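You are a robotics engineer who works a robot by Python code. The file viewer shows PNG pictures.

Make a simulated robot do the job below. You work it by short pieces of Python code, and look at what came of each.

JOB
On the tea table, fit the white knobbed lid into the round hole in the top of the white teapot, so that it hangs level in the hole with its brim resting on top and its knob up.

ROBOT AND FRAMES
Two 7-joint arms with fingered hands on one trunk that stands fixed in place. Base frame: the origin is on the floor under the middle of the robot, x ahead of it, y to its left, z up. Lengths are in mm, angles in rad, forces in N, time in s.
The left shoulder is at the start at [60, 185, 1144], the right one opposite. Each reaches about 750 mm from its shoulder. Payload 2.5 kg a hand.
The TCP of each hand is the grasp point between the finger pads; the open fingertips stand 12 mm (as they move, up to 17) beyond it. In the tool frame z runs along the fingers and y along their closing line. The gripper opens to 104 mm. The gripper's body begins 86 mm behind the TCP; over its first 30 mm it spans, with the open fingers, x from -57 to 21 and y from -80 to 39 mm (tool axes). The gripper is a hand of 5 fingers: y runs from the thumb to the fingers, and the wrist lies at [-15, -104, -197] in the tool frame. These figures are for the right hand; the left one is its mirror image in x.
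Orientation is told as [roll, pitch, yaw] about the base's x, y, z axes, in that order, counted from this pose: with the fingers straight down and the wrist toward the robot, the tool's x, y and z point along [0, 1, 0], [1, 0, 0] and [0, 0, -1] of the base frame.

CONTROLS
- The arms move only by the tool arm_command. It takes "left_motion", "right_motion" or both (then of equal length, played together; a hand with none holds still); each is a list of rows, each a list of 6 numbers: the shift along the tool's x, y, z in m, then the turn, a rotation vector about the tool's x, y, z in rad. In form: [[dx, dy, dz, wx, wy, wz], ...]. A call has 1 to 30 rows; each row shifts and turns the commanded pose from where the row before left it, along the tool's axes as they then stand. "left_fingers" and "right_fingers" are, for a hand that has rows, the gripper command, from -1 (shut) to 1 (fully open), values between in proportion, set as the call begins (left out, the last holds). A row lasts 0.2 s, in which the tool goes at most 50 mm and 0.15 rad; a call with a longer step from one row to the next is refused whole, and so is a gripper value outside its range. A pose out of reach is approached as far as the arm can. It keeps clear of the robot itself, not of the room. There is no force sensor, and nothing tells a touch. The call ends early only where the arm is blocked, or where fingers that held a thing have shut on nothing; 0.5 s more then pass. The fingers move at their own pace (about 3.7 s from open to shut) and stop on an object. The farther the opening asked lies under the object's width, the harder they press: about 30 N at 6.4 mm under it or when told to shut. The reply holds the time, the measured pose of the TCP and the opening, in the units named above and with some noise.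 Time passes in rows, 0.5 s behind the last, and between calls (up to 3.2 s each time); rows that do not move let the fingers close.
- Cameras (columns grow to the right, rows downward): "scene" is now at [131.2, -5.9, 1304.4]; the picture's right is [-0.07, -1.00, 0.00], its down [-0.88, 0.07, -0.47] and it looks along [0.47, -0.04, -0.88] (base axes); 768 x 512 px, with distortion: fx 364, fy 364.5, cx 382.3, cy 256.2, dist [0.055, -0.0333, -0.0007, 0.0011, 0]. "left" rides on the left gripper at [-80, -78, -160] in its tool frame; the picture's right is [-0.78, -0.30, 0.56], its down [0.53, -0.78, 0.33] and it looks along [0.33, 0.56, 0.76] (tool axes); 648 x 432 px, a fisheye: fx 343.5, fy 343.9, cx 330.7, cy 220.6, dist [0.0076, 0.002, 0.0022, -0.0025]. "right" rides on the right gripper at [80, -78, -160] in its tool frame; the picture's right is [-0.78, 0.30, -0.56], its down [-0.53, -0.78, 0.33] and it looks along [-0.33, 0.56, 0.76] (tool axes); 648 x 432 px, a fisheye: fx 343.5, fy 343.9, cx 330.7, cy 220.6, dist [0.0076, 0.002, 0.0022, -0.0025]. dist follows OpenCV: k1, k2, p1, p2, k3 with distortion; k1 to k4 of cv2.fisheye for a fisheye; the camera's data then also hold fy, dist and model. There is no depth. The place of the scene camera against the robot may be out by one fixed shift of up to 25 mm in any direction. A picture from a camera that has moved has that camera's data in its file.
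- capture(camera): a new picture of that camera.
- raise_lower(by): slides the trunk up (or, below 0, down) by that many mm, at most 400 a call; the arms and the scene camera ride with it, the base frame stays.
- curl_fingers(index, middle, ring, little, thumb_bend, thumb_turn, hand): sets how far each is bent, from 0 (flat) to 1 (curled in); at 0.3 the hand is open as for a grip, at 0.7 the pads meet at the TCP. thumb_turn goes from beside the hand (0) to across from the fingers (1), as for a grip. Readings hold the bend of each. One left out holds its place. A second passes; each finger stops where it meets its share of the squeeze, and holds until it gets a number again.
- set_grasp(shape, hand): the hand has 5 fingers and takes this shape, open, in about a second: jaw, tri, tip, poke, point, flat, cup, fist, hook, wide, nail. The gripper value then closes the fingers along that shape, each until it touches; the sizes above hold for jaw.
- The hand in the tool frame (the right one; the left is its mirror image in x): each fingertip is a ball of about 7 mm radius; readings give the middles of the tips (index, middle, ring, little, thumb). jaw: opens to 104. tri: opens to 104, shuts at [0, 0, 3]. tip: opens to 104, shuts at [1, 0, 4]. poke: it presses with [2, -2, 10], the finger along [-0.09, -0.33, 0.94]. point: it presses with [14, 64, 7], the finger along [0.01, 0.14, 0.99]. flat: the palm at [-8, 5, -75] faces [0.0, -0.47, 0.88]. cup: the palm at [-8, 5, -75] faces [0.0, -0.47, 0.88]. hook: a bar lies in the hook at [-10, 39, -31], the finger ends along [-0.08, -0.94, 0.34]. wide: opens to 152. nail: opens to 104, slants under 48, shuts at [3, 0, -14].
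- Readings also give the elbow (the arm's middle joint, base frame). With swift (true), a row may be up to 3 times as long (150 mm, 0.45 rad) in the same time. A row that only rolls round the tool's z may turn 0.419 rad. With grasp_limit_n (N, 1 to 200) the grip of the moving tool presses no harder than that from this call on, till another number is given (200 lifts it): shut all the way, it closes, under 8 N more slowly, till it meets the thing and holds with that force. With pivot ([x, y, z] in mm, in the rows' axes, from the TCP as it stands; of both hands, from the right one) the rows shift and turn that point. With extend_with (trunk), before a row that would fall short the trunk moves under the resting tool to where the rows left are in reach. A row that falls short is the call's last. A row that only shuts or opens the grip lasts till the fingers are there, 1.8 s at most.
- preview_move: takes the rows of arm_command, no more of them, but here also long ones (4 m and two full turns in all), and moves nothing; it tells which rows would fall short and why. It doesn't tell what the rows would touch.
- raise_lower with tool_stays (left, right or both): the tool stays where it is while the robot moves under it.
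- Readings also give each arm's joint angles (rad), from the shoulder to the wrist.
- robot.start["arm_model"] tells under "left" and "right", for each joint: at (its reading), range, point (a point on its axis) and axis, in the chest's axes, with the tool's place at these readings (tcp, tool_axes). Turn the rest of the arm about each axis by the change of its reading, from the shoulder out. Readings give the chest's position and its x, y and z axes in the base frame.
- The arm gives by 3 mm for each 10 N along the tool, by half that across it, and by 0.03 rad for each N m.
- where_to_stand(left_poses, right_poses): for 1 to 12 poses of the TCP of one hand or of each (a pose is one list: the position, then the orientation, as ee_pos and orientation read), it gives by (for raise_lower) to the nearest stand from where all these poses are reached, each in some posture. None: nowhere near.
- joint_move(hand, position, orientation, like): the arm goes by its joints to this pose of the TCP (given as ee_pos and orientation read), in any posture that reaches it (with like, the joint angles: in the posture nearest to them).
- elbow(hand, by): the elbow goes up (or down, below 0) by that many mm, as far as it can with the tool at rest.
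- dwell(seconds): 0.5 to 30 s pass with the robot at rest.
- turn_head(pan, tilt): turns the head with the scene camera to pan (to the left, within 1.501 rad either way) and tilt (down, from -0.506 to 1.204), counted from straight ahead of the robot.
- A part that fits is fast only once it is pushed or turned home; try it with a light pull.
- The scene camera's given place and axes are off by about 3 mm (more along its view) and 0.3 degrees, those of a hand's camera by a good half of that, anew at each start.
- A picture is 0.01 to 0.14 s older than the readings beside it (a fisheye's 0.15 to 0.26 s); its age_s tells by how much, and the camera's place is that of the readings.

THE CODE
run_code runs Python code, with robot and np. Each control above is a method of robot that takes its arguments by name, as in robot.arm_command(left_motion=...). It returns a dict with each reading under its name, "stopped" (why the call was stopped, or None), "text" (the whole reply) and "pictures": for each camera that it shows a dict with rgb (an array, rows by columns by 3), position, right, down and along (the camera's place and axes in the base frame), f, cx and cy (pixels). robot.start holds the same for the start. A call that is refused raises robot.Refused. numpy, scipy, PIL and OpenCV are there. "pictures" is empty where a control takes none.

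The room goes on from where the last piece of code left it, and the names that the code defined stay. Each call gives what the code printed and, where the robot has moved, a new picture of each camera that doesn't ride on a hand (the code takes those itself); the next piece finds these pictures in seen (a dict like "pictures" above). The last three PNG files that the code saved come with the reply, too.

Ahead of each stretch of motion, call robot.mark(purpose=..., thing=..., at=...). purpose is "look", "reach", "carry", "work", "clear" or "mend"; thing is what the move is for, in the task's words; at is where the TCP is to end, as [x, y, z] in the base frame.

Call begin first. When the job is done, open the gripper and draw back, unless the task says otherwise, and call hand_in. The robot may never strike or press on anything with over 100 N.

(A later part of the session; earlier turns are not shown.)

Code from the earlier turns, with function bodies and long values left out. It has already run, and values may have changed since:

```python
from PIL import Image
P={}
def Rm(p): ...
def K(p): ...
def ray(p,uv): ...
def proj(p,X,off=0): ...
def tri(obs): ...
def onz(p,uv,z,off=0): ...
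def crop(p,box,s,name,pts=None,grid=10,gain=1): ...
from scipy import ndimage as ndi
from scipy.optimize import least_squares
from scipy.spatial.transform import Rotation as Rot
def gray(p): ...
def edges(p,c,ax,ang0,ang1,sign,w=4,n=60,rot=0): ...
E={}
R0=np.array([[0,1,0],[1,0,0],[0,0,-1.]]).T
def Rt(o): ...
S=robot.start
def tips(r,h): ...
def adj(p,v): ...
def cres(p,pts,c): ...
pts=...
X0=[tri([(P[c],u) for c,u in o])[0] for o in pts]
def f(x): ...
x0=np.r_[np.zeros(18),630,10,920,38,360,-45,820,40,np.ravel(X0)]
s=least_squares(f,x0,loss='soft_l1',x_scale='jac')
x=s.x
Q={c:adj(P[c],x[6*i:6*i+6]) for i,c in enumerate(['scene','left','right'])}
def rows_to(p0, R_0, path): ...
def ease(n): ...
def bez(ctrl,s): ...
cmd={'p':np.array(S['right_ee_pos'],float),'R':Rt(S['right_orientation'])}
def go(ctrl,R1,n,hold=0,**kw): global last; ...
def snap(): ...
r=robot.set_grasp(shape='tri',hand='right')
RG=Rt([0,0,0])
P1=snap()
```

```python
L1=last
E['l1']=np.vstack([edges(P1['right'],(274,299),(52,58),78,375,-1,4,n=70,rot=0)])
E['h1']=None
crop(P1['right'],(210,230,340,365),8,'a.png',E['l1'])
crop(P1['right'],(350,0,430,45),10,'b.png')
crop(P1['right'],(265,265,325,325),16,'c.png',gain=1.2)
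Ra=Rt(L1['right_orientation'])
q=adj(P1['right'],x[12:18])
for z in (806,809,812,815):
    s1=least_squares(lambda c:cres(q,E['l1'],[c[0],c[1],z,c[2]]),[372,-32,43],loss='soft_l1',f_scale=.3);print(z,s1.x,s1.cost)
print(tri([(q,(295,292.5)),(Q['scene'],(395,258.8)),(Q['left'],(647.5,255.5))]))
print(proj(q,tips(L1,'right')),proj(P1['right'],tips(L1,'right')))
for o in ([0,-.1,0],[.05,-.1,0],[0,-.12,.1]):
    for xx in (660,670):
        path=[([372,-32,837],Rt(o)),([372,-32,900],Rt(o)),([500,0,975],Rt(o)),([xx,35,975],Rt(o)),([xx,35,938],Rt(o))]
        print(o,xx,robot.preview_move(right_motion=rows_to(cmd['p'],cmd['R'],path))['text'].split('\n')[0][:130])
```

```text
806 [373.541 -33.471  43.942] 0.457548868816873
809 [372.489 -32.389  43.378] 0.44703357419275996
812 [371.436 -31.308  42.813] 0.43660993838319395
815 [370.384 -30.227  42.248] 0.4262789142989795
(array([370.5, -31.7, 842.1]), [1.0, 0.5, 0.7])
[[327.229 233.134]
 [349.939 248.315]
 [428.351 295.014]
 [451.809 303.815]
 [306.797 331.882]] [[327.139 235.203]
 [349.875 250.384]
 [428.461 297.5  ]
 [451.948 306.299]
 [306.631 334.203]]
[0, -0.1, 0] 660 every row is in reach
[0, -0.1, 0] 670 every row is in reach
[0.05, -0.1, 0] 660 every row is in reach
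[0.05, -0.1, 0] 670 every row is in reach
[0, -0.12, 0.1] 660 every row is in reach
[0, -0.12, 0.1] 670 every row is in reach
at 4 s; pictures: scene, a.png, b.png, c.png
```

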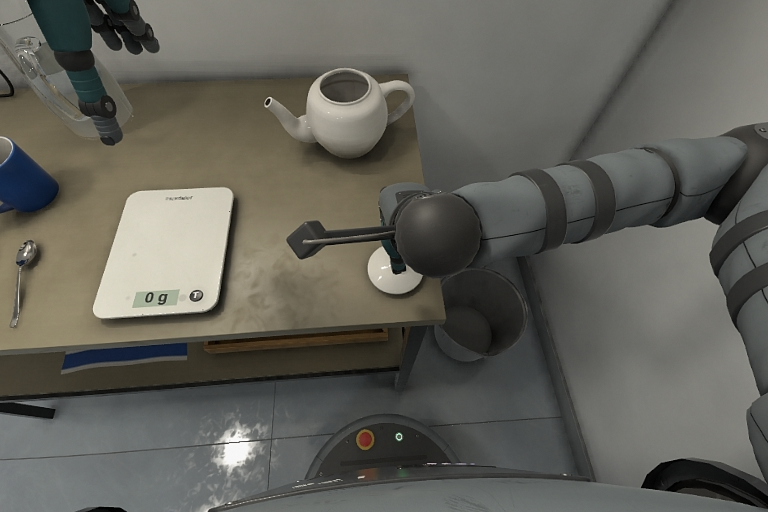

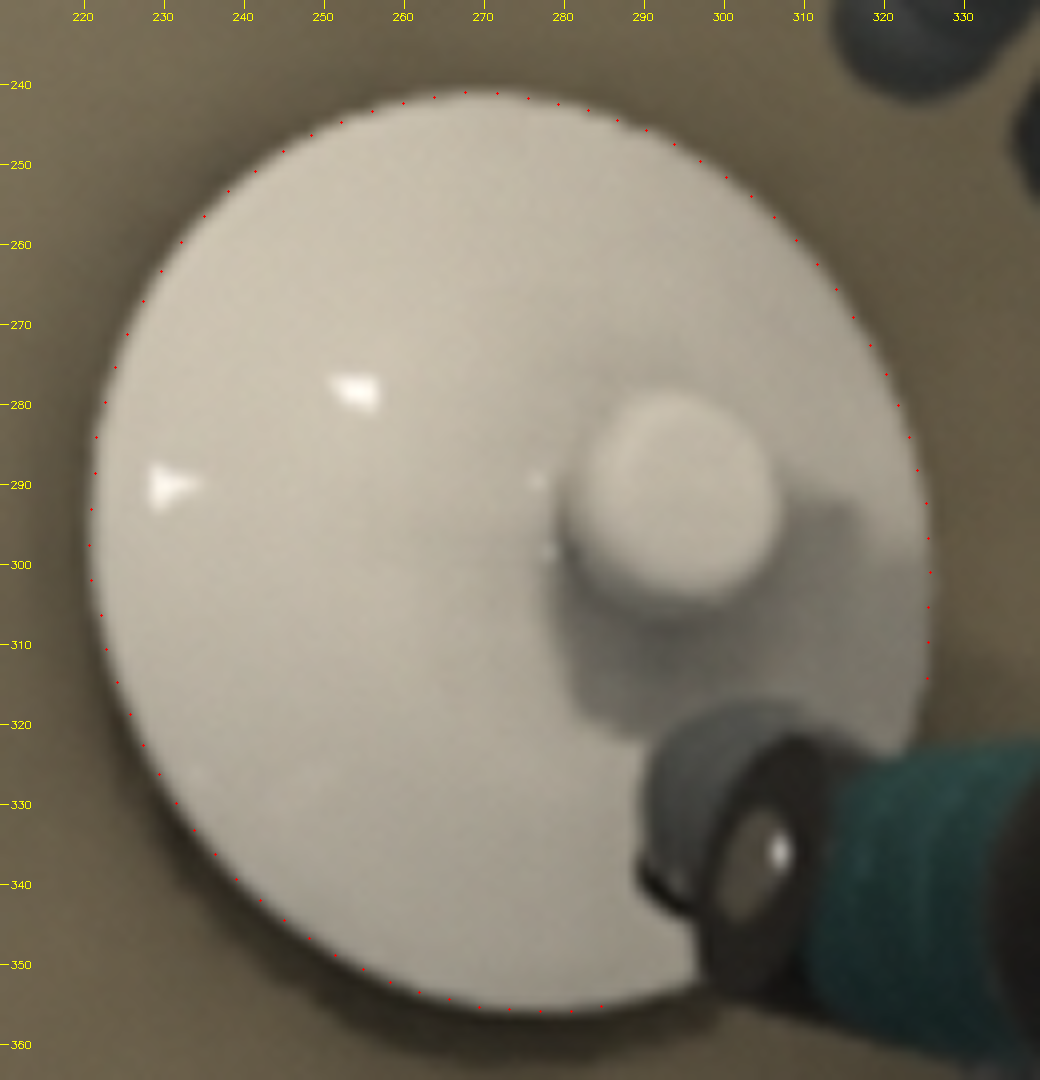

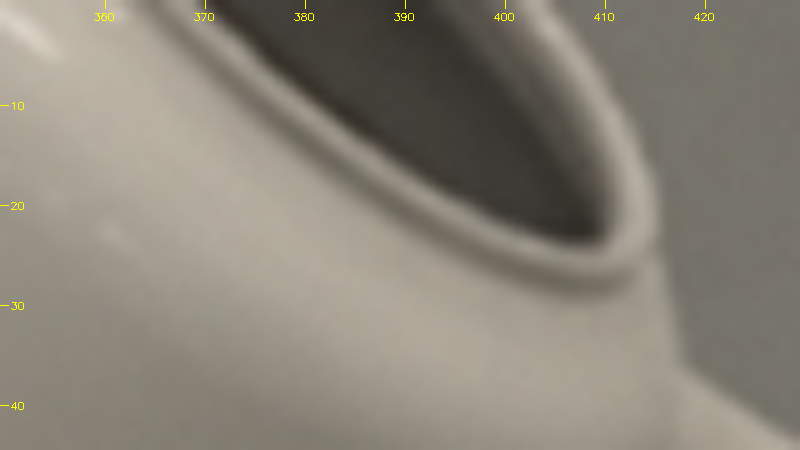

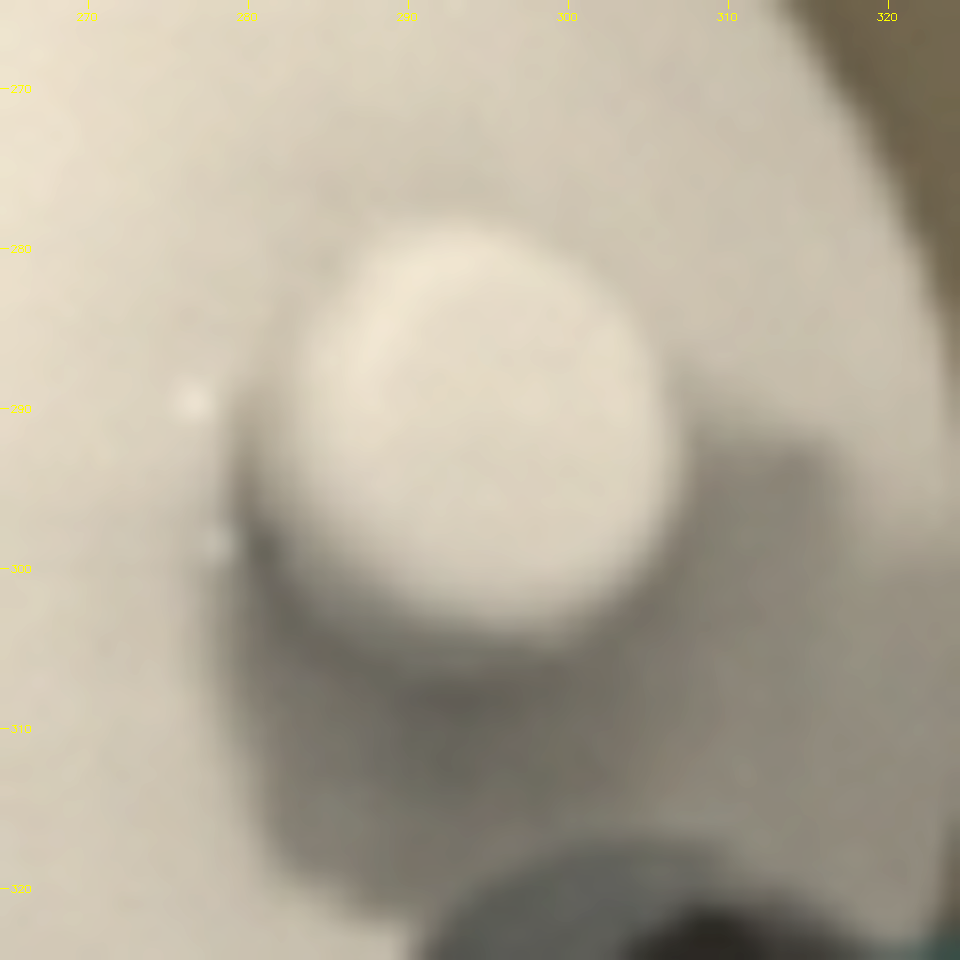

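```python
RG=Rt([0,-.08,0])
robot.mark(purpose='reach',thing='white knobbed lid',at=[370.5,-32.3,838])
go([[372,-31,838.2]],RG,5)
P2=snap();L2=last
crop(P2['right'],(240,180,420,360),6,'a.png',proj(adj(P2['right'],x[12:18]),np.vstack([tips(last,'right'),[[371.3,-31.7,842]]])))
Image.fromarray(P2['left']['rgb']).save('l.png')
```

```text
None {'t': 6.0, 'right_ee_pos': [374.1, -28.4, 848.2], 'right_orientation': [0.003, -0.102, -0.004], 'right_opening': 46.4, 'right_shape': 'tri', 'right_bend': [0.53, 0.53, 0.95, 0.96, 0.52, 1.0], 'right_fingertips': [[9.5, 29.5, 2.9], [-9.4, 29.1, 3.3], [-25.1, -6.6, -54.9], [-35.4, -7.9, -61.6], [0.3, -31.1, 2.6]], 'right_joint angles': [1.234, 0.497, -1.756, 2.269, -2.749, 1.686, -1.342], 'right_elbow': [293.1, -298.4, 1059.9], "right joints allow a turn about the tool's z of": [5.585, -1.396], 'chest position': [1.9, 0.6, 1142.8]}
at 6 s; pictures: scene, a.png, l.png
```

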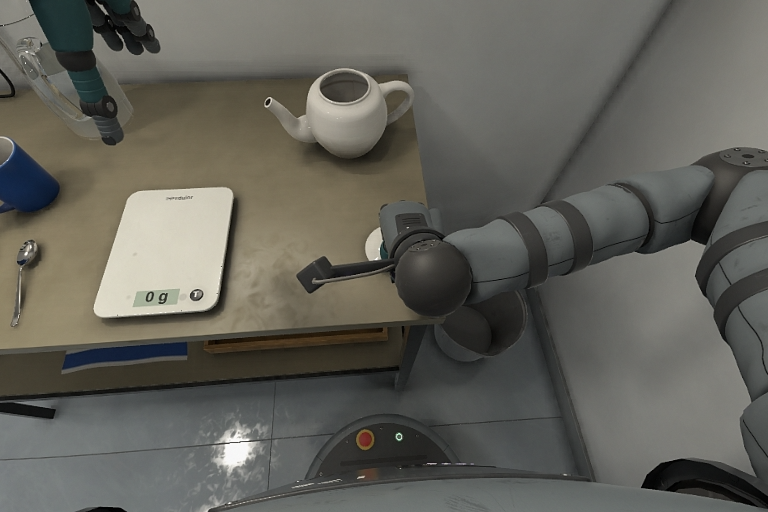

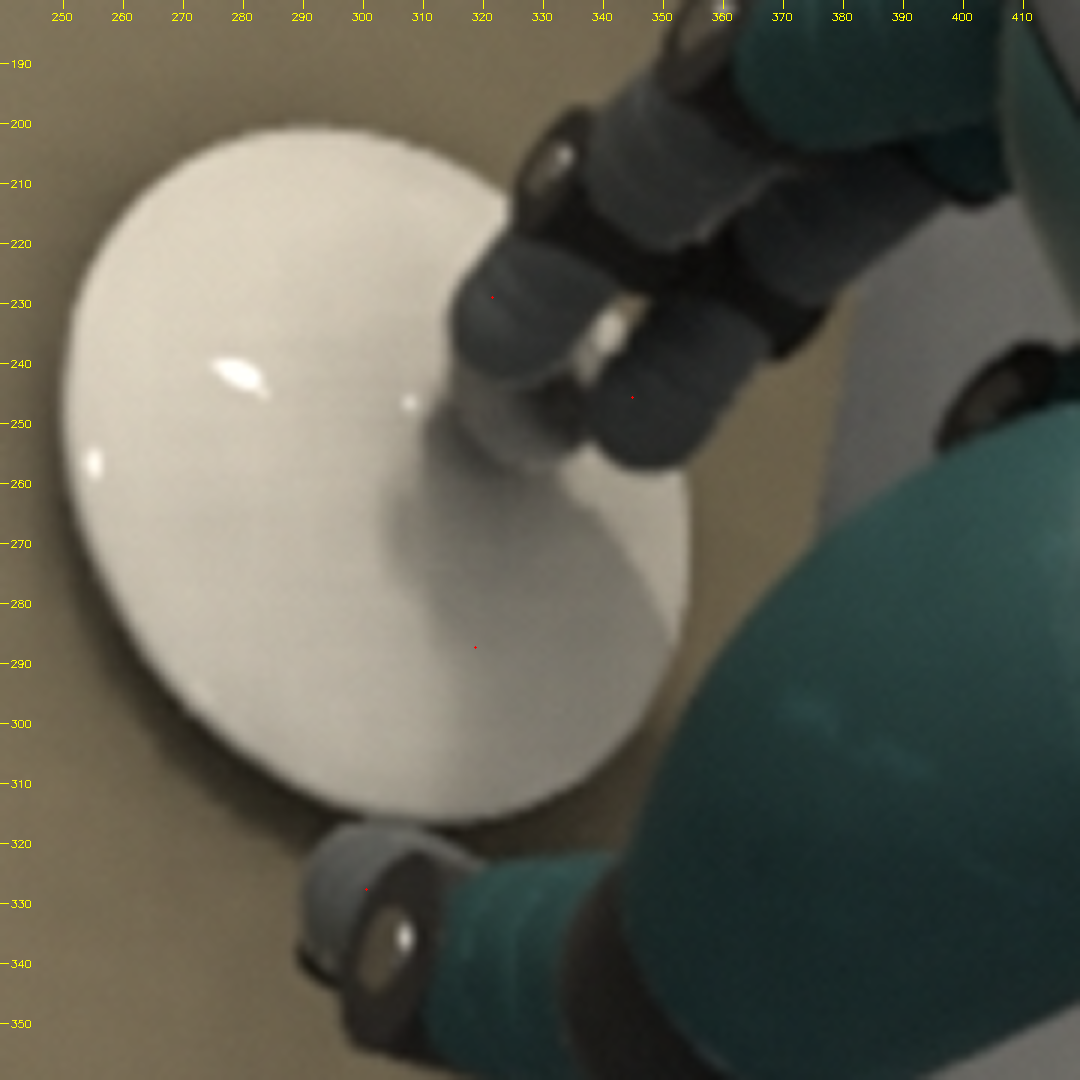

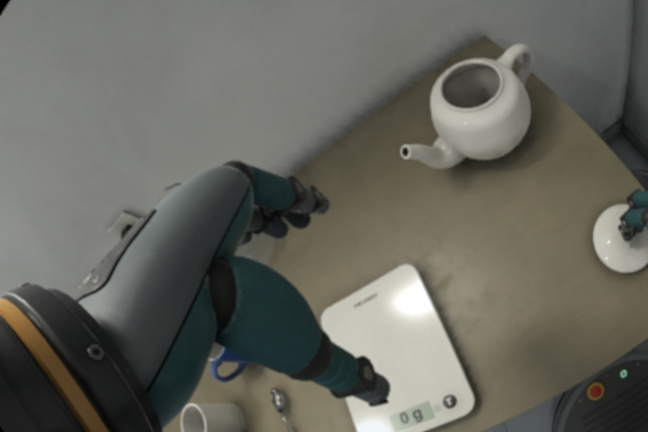

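```python
print(L2['text'])
r=robot.capture(camera='right');print(r['text']);print(r.keys())
P3=snap()
def campose(p):
    # tool pose from the right camera's data
    Rc=Rm(P['right']).T;R_s=Rt(S['right_orientation']);A=R_s.T@Rc;t=R_s.T@(P['right']['position']-np.array(S['right_ee_pos']))
    R=Rm(p).T@np.linalg.inv(A);return p['position']-R@t,Rot.from_matrix(R@R0.T).as_euler('xyz')
for pp in(P1,P2,P3):print(campose(pp['right']))
Image.fromarray(P3['right']['rgb']).resize((1296,864),Image.BICUBIC).save('r.png')
crop(P3['left'],(570,170,648,290),8,'l.png')
```

```text
t: 6.0
left_ee_pos: [430.2, 208.1, 1090.9]
left_orientation: [0.0, 0.003, 0.0]
left_opening: 103.7
left_shape: jaw
left_bend: [0.3, 0.3, 0.3, 0.3, 0.3, 0.97]
left_fingertips: [[-6.1, 58.4, 3.5], [10.8, 59.0, 4.1], [27.7, 59.6, -0.1], [43.6, 57.6, -18.3], [0.0, -59.1, 2.8]]
left_joint angles: [1.443, 0.979, -0.796, 2.063, 1.253, -1.834, 0.88]
left_elbow: [221.5, 399.4, 1137.9]
right_ee_pos: [374.1, -28.4, 848.2]
right_orientation: [0.003, -0.102, -0.004]
right_opening: 46.4
right_shape: tri
right_bend: [0.53, 0.53, 0.95, 0.96, 0.52, 1.0]
right_fingertips: [[9.5, 29.5, 2.9], [-9.4, 29.1, 3.3], [-25.1, -6.6, -54.9], [-35.4, -7.9, -61.6], [0.3, -31.1, 2.6]]
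right_joint angles: [1.234, 0.497, -1.756, 2.269, -2.749, 1.686, -1.342]
right_elbow: [293.1, -298.4, 1059.9]
right joints allow a turn about the tool's z of: [5.585, -1.396]
trunk travel left (down, up): [-699.0, 151.0]
chest position: [1.9, 0.6, 1142.8]
chest axes: [[1.0, -0.0002, -0.0015], [0.0002, 1.0, -0.0006], [0.0015, 0.0006, 1.0]]
head pan, tilt: [-0.075, 1.073]
taken
dict_keys(['stopped', 'text', 'taken', 'pictures'])
(array([370.793, -29.314, 877.899]), array([-0.   ,  0.003, -0.001]))
(array([373.911, -30.483, 846.925]), array([ 0.005, -0.101, -0.006]))
(array([373.911, -30.483, 846.925]), array([ 0.005, -0.101, -0.006]))
at 6 s; pictures: r.png, l.png
```

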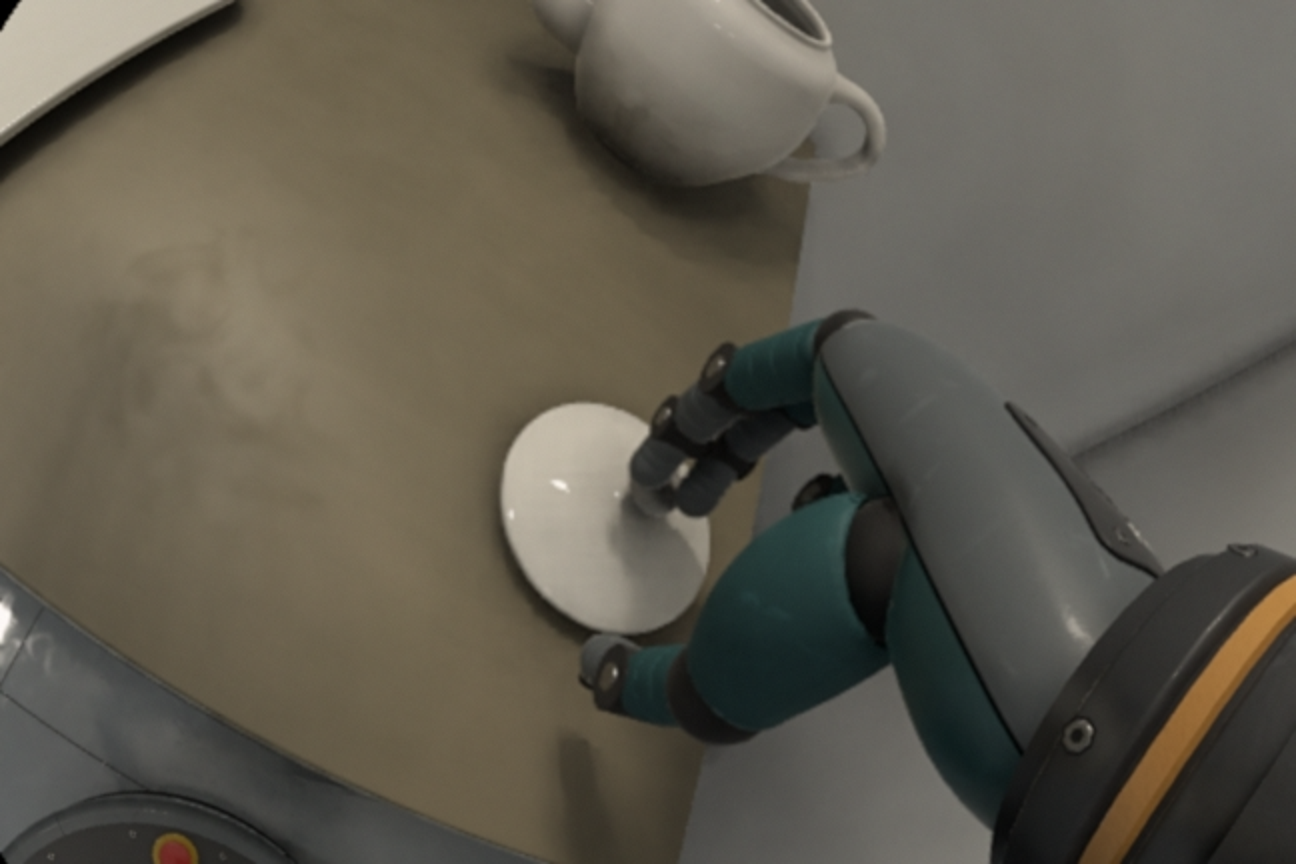

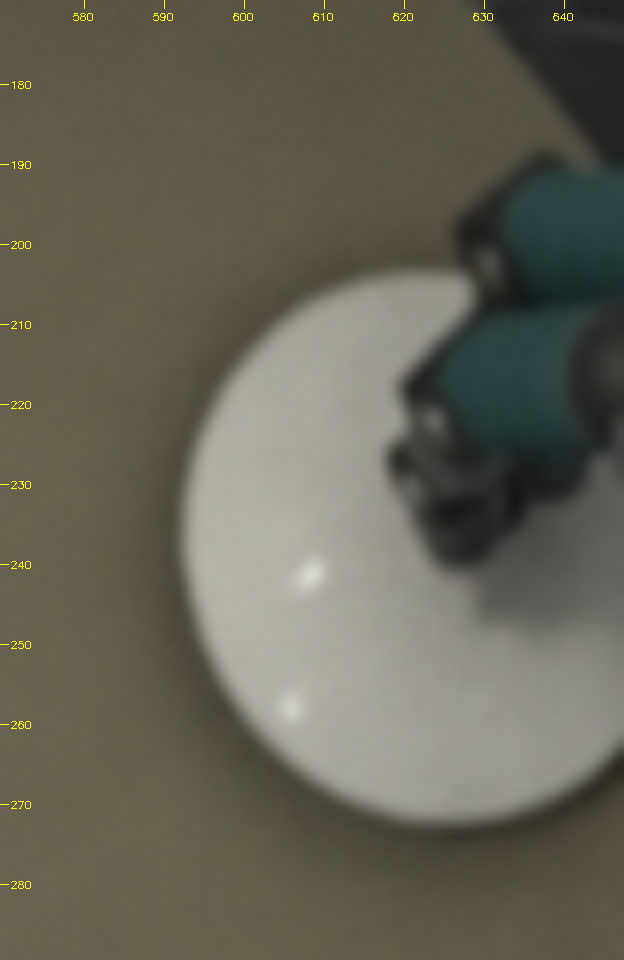

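```python
q3=adj(P3['right'],x[12:18])
e3=np.vstack([edges(P3['right'],(302,258),(50,60),45,300,-1,5,n=70,rot=np.radians(-28))])
e3l=edges(P3['left'],(623,238),(30,34),60,270,-1,4)
for qq,ee in((q3,e3),(adj(P3['left'],x[6:12]),e3l)):
    s1=least_squares(lambda c:cres(qq,ee,[c[0],c[1],812,c[2]]),[400,-32,43],loss='soft_l1',f_scale=.3);print(s1.x,s1.cost)
    if qq is q3: lid=s1.x.copy()
assert abs(lid[0]-403)<8 and abs(lid[1]+28)<8
tgt=[lid[0]-1,lid[1],864]
robot.mark(purpose='mend',thing='white knobbed lid',at=[float(v) for v in tgt])
go([[372,-31,864],[372,-31,868],[372,-31,868],tgt],RG,14)
P4=snap();L4=last;print(campose(P4['right']))
q4=adj(P4['right'],x[12:18])
th=np.radians(np.arange(0,360,8))
def circ(c): return np.c_[c[0]+c[3]*np.cos(th),c[1]+c[3]*np.sin(th),c[2]+0*th]
crop(P4['right'],(210,200,390,380),6,'a.png',proj(q4,np.vstack([tips(last,'right'),[[lid[0],lid[1],842]],circ([lid[0],lid[1],812,42.8])])))
```

```text
[405.909 -30.831  42.801] 1.1467115308290874
[407.443 -32.434  43.252] 0.2675225801801494
None {'t': 9.1, 'right_ee_pos': [404.0, -32.0, 864.0], 'right_orientation': [0.0, -0.08, -0.002], 'right_opening': 46.4, 'right_shape': 'tri', 'right_bend': [0.52, 0.52, 0.95, 0.96, 0.52, 1.0], 'right_fingertips': [[8.8, 30.9, 4.1], [-8.9, 29.9, 4.5], [-25.1, -6.6, -54.9], [-35.4, -7.9, -61.6], [0.3, -31.1, 2.6]], 'right_joint angles': [1.356, 0.511, -1.745, 2.196, -2.609, 1.585, -1.388], 'right_elbow': [300.5, -302.2, 1088.7], "right joints allow a turn about the tool's z of": [5.061, -1.222], 'chest position': [4.2, 1.4, 1145.1]}
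(array([405.46 , -32.101, 864.12 ]), array([-0.001, -0.08 ,  0.001]))
at 9 s; pictures: scene, a.png
```

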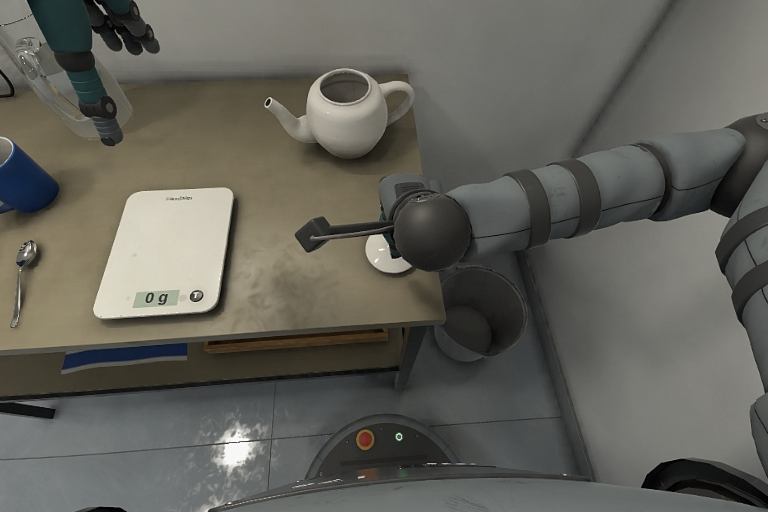

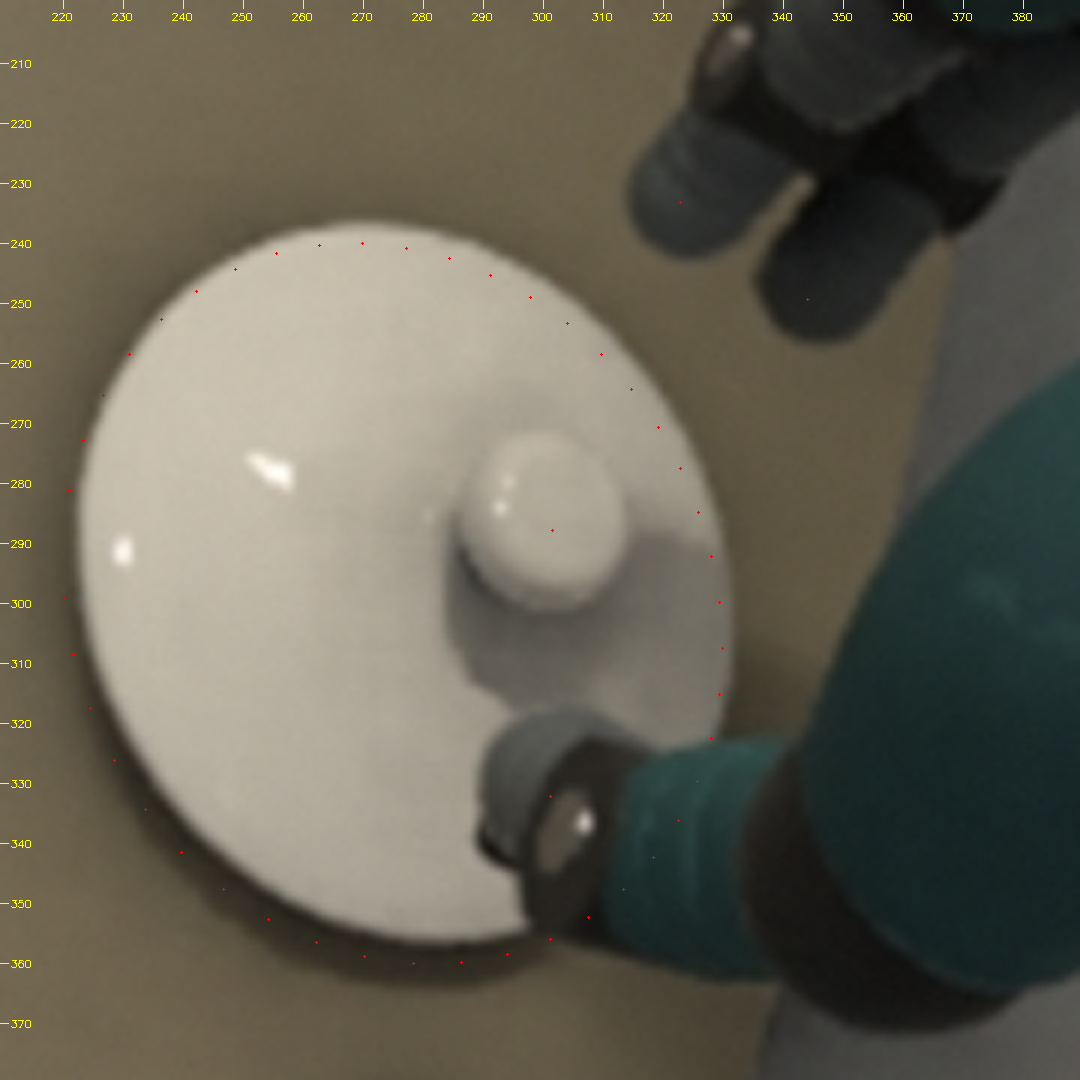

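```python
def fitedges(p,q,c,sign,w=5,mask=None,n=90,R=None):
    t_=np.linspace(0,2*np.pi,n,endpoint=False)
    C=np.c_[c[3]*np.cos(t_),c[3]*np.sin(t_),0*t_]
    if R is not None:C=C@R.T
    uv=proj(q,C+np.array(c[:3]));g=ndi.gaussian_filter(gray(p),.6);out=[]
    T=np.roll(uv,-1,0)-np.roll(uv,1,0);N=np.c_[T[:,1],-T[:,0]];N/=np.linalg.norm(N,axis=1)[:,None]
    N*=np.sign(((uv-uv.mean(0))*N).sum(1))[:,None]
    for u,d in zip(uv,N):
        if mask is not None and not mask(u): continue
        t=np.arange(-w,w,.1);xy=u+t[:,None]*d
        if xy.min()<1 or xy[:,0].max()>g.shape[1]-2 or xy[:,1].max()>g.shape[0]-2: continue
        v=ndi.map_coordinates(g,[xy[:,1],xy[:,0]],order=3);gr=np.gradient(v)*sign;i=np.argmax(gr)
        if 1<i<len(t)-2 and gr[i]>.4: out.append(xy[i])
    return np.array(out)
e4=fitedges(P4['right'],q4,[408,-31,812,42.8],-1,4,lambda u:not(u[0]>293 and u[1]>318))
s1=least_squares(lambda c:cres(q4,e4,[c[0],c[1],812,c[2]]),[400,-32,43],loss='soft_l1',f_scale=.3);print(s1.x,s1.cost)
lid=s1.x
tgt=[lid[0]-1,lid[1]+.5,838.5]
robot.mark(purpose='reach',thing='white knobbed lid',at=[float(v) for v in tgt])
go([tgt],RG,11)
P5=snap();L5=last;print(campose(P5['right']))
q5=adj(P5['right'],x[12:18])
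crop(P5['right'],(220,190,400,370),6,'a.png',proj(q5,np.vstack([tips(last,'right'),[[lid[0],lid[1],842]],circ([lid[0],lid[1],812,42.8])])))
crop(P5['left'],(570,170,648,290),8,'l.png')
```

```text
[409.033 -31.434  42.894] 0.4923455803079385
None {'t': 11.5, 'right_ee_pos': [406.9, -29.9, 839.4], 'right_orientation': [0.0, -0.08, -0.002], 'right_opening': 46.4, 'right_shape': 'tri', 'right_bend': [0.52, 0.52, 0.95, 0.96, 0.52, 1.0], 'right_fingertips': [[8.8, 30.9, 4.1], [-8.9, 29.9, 4.5], [-25.1, -6.6, -54.9], [-35.4, -7.9, -61.6], [0.3, -31.1, 2.6]], 'right_joint angles': [1.309, 0.497, -1.789, 2.142, -2.677, 1.541, -1.372], 'right_elbow': [298.0, -297.8, 1073.2], "right joints allow a turn about the tool's z of": [5.061, -1.222], 'chest position': [4.2, 1.4, 1145.1]}
(array([407.048, -30.315, 838.979]), array([ 0.   , -0.079, -0.002]))
at 12 s; pictures: scene, a.png, l.png
```

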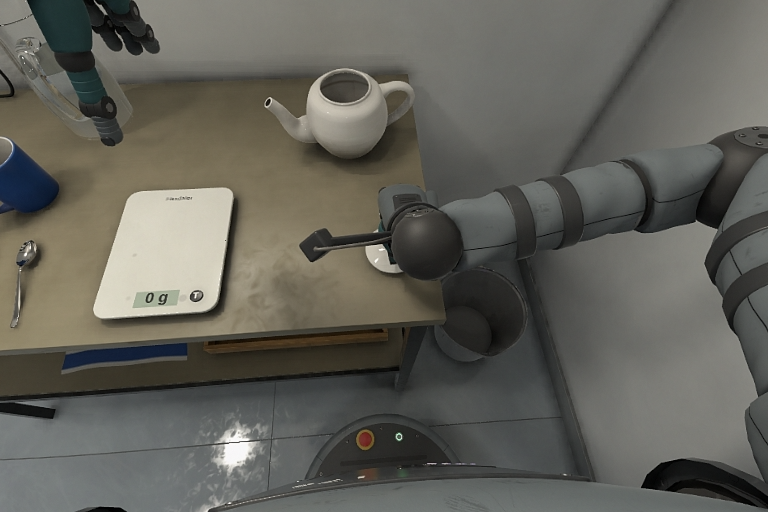

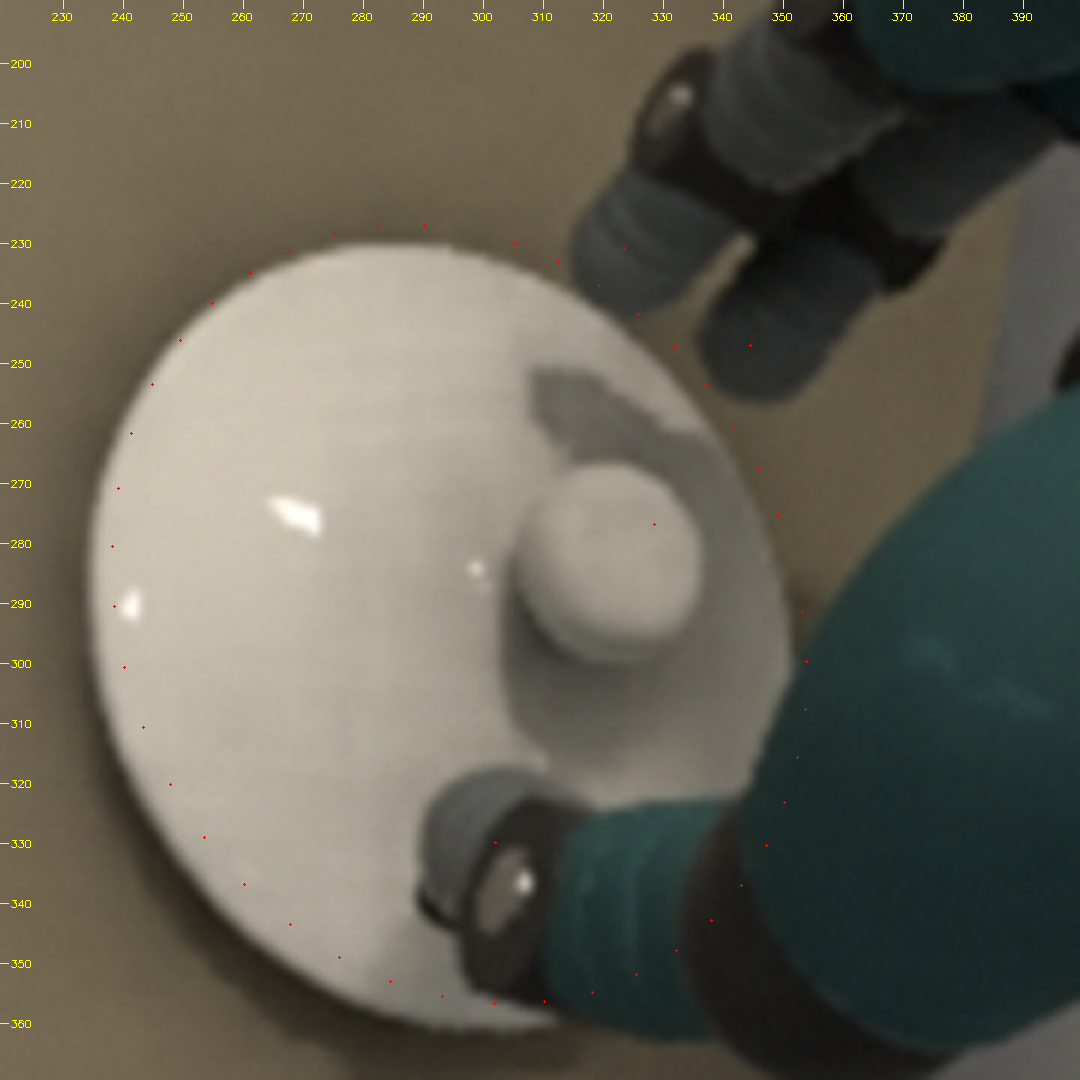

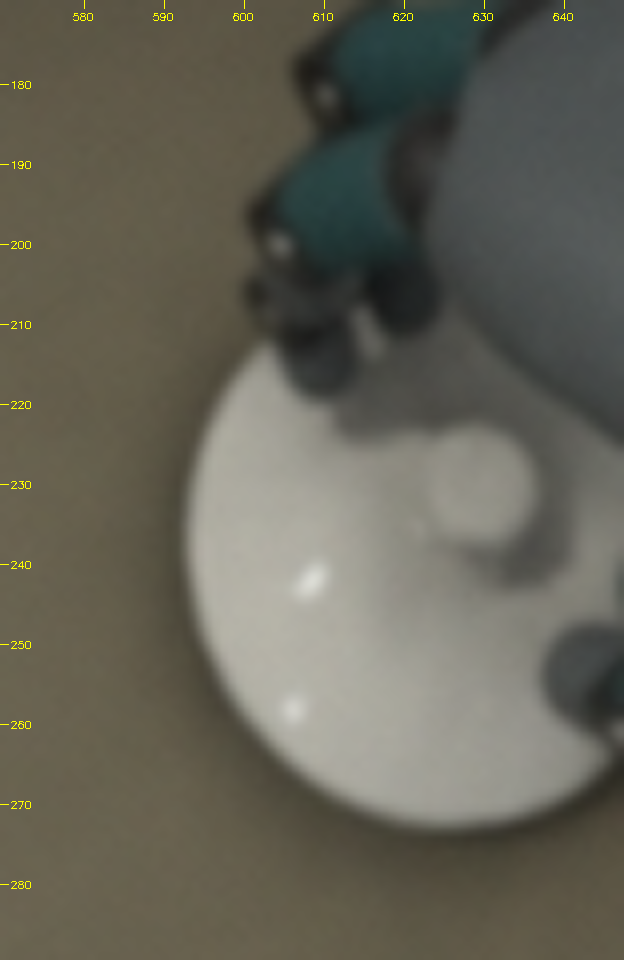

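```python
robot.mark(purpose='reach',thing='white knobbed lid',at=[float(v) for v in cmd['p']])
last=robot.arm_command(right_motion=[[0.]*6],right_fingers=-1,grasp_limit_n=12)
print(last['stopped'],{k:last[k] for k in last if k.startswith('right') or k=='t'})
P6=snap();L6=last;print(campose(P6['right']))
crop(P6['right'],(220,190,400,370),6,'a.png')
crop(P6['left'],(570,170,648,290),8,'l.png')
```

```text
None {'t': 13.6, 'right_ee_pos': [406.9, -30.1, 839.1], 'right_orientation': [0.0, -0.08, -0.002], 'right_opening': 10.9, 'right_shape': 'tri', 'right_bend': [0.68, 0.66, 0.98, 0.99, 0.63, 1.0], 'right_fingertips': [[9.5, 8.2, 4.4], [-8.0, 12.1, 4.6], [-24.5, -6.9, -60.1], [-36.0, -6.0, -65.7], [0.3, -16.8, 3.0]], 'right_joint angles': [1.307, 0.499, -1.791, 2.142, -2.679, 1.539, -1.372], 'right_elbow': [298.0, -297.8, 1073.2], "right joints allow a turn about the tool's z of": [5.061, -1.222]}
(array([407.079, -30.55 , 838.67 ]), array([ 0.   , -0.079, -0.002]))
at 14 s; pictures: scene, a.png, l.png
```

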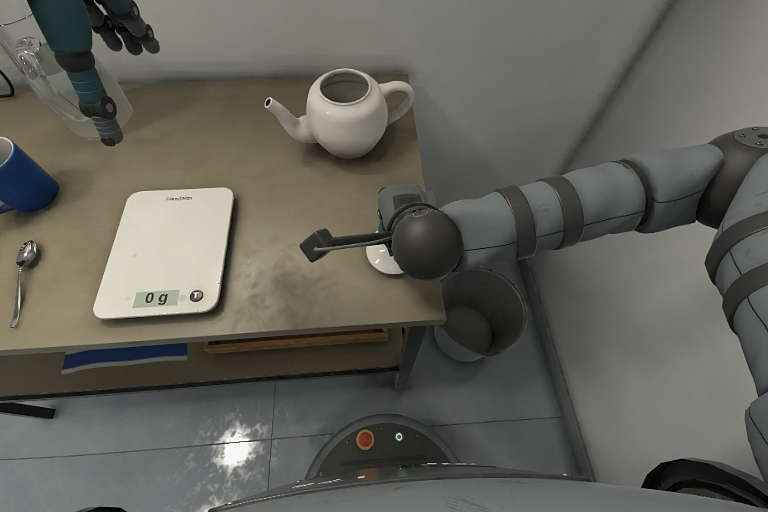

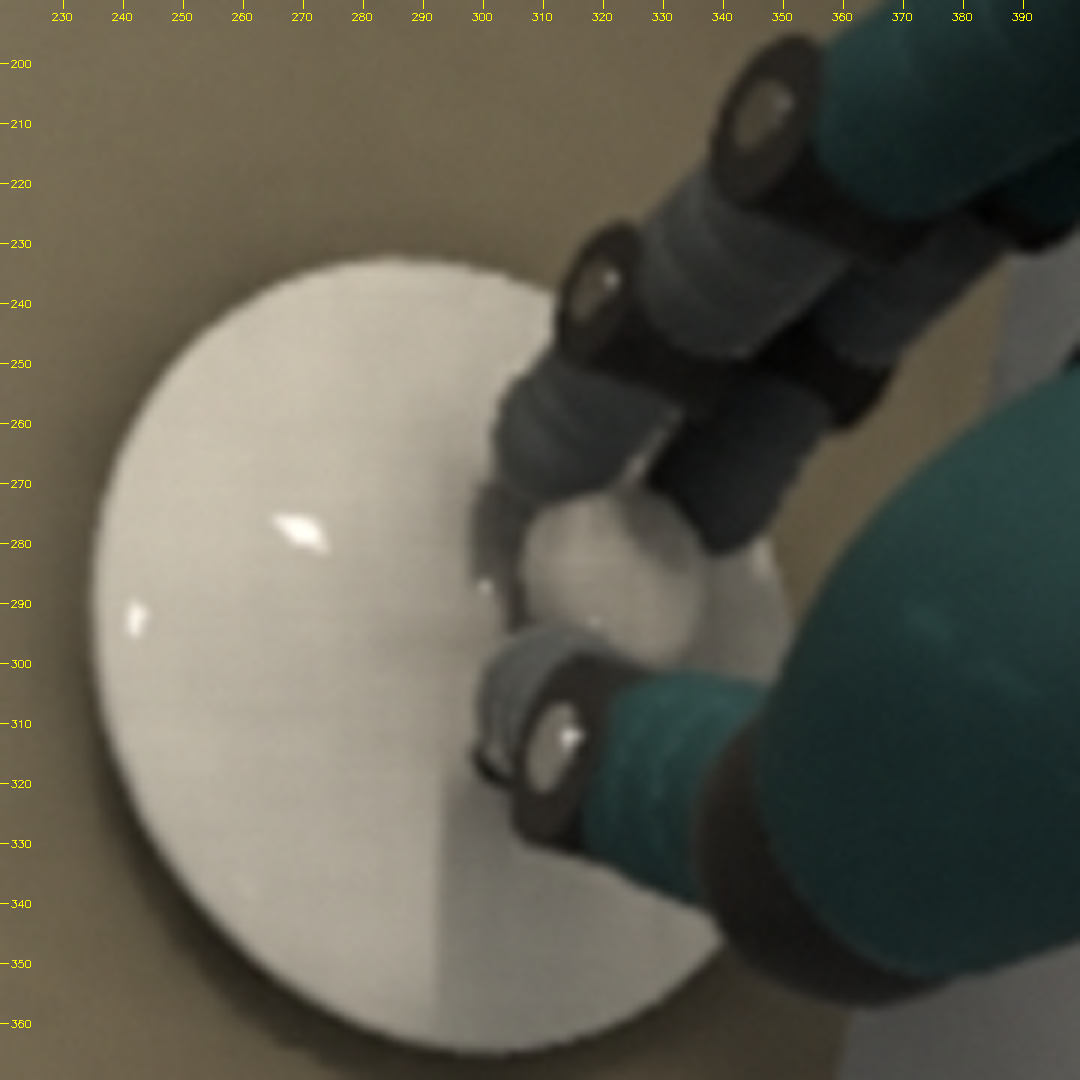

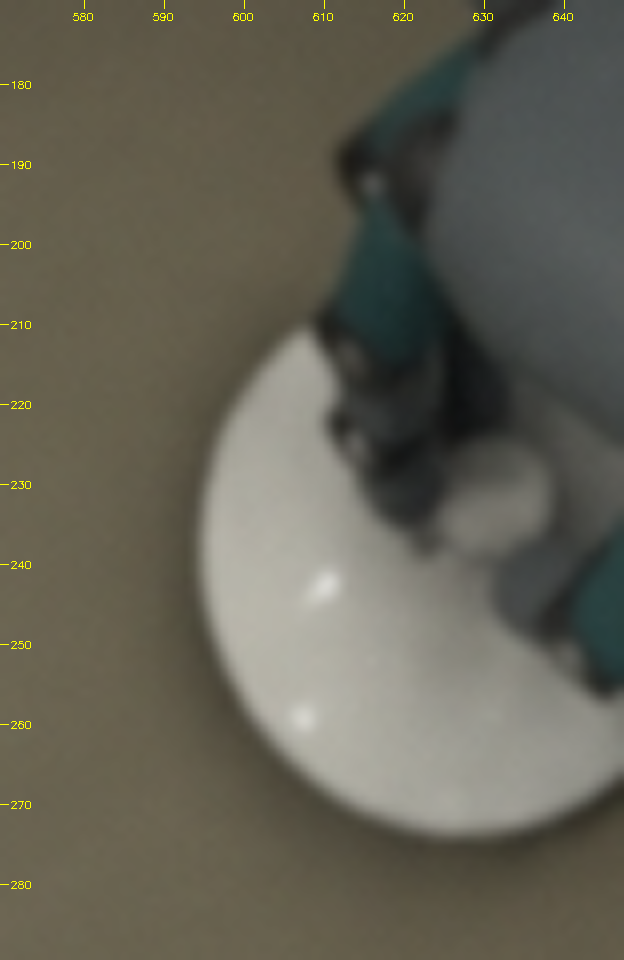

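```python
tgt=[651,31,982]
ctrl=[[cmd['p'][0],cmd['p'][1],930],[440,-22,1000],[560,12,1000],tgt]
path=[(bez([cmd['p']]+ctrl,s_),RG) for s_ in ease(22)]
print(np.array([p_ for p_,_ in path]).round(0).tolist())
pv=robot.preview_move(right_motion=rows_to(cmd['p'],cmd['R'],path))['text'];print(pv)
if pv.startswith('every'):
    robot.mark(purpose='carry',thing='white knobbed lid',at=tgt)
    go(ctrl,RG,22)
    P7=snap();L7=last;print(campose(P7['right']))
    Image.fromarray(P7['right']['rgb']).resize((1296,864),Image.BICUBIC).save('r.png')
    Image.fromarray(P7['left']['rgb']).resize((1296,864),Image.BICUBIC).save('l.png')
```

```text
[[408.0, -31.0, 841.0], [408.0, -31.0, 847.0], [409.0, -31.0, 857.0], [410.0, -30.0, 869.0], [412.0, -30.0, 884.0], [416.0, -29.0, 900.0], [422.0, -27.0, 916.0], [430.0, -25.0, 932.0], [441.0, -22.0, 947.0], [456.0, -18.0, 960.0], [473.0, -13.0, 971.0], [493.0, -8.0, 980.0], [515.0, -2.0, 986.0], [537.0, 4.0, 989.0], [560.0, 10.0, 991.0], [581.0, 15.0, 990.0], [601.0, 20.0, 989.0], [618.0, 24.0, 987.0], [632.0, 27.0, 985.0], [642.0, 29.0, 984.0], [649.0, 31.0, 982.0], [651.0, 31.0, 982.0]]
every row is in reach
right fingertips at the last pose, as now bent (base frame): [[658.0, 41.0, 980.0], [662.0, 24.0, 980.0], [637.0, 7.0, 1042.0], [637.0, -4.0, 1048.0], [633.0, 32.0, 979.0]]
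None {'t': 19.2, 'right_ee_pos': [649.5, 31.5, 983.4], 'right_orientation': [0.0, -0.08, -0.004], 'right_opening': 9.7, 'right_shape': 'tri', 'right_bend': [0.7, 0.66, 1.0, 1.0, 0.64, 1.0], 'right_fingertips': [[9.4, 6.8, 3.7], [-10.0, 11.8, 3.6], [-24.6, -5.2, -66.0], [-37.5, -5.7, -70.4], [-0.8, -16.1, 2.1]], 'right_joint angles': [1.607, -0.061, -1.501, 0.712, -2.14, 1.136, -2.264], 'right_elbow': [330.5, -148.3, 1155.9], "right joints allow a turn about the tool's z of": [0.349, -0.349], 'chest position': [5.0, 2.4, 1144.4]}
(array([648.817,  31.647, 982.506]), array([-0.002, -0.08 , -0.003]))
at 19 s; pictures: scene, r.png, l.png
```

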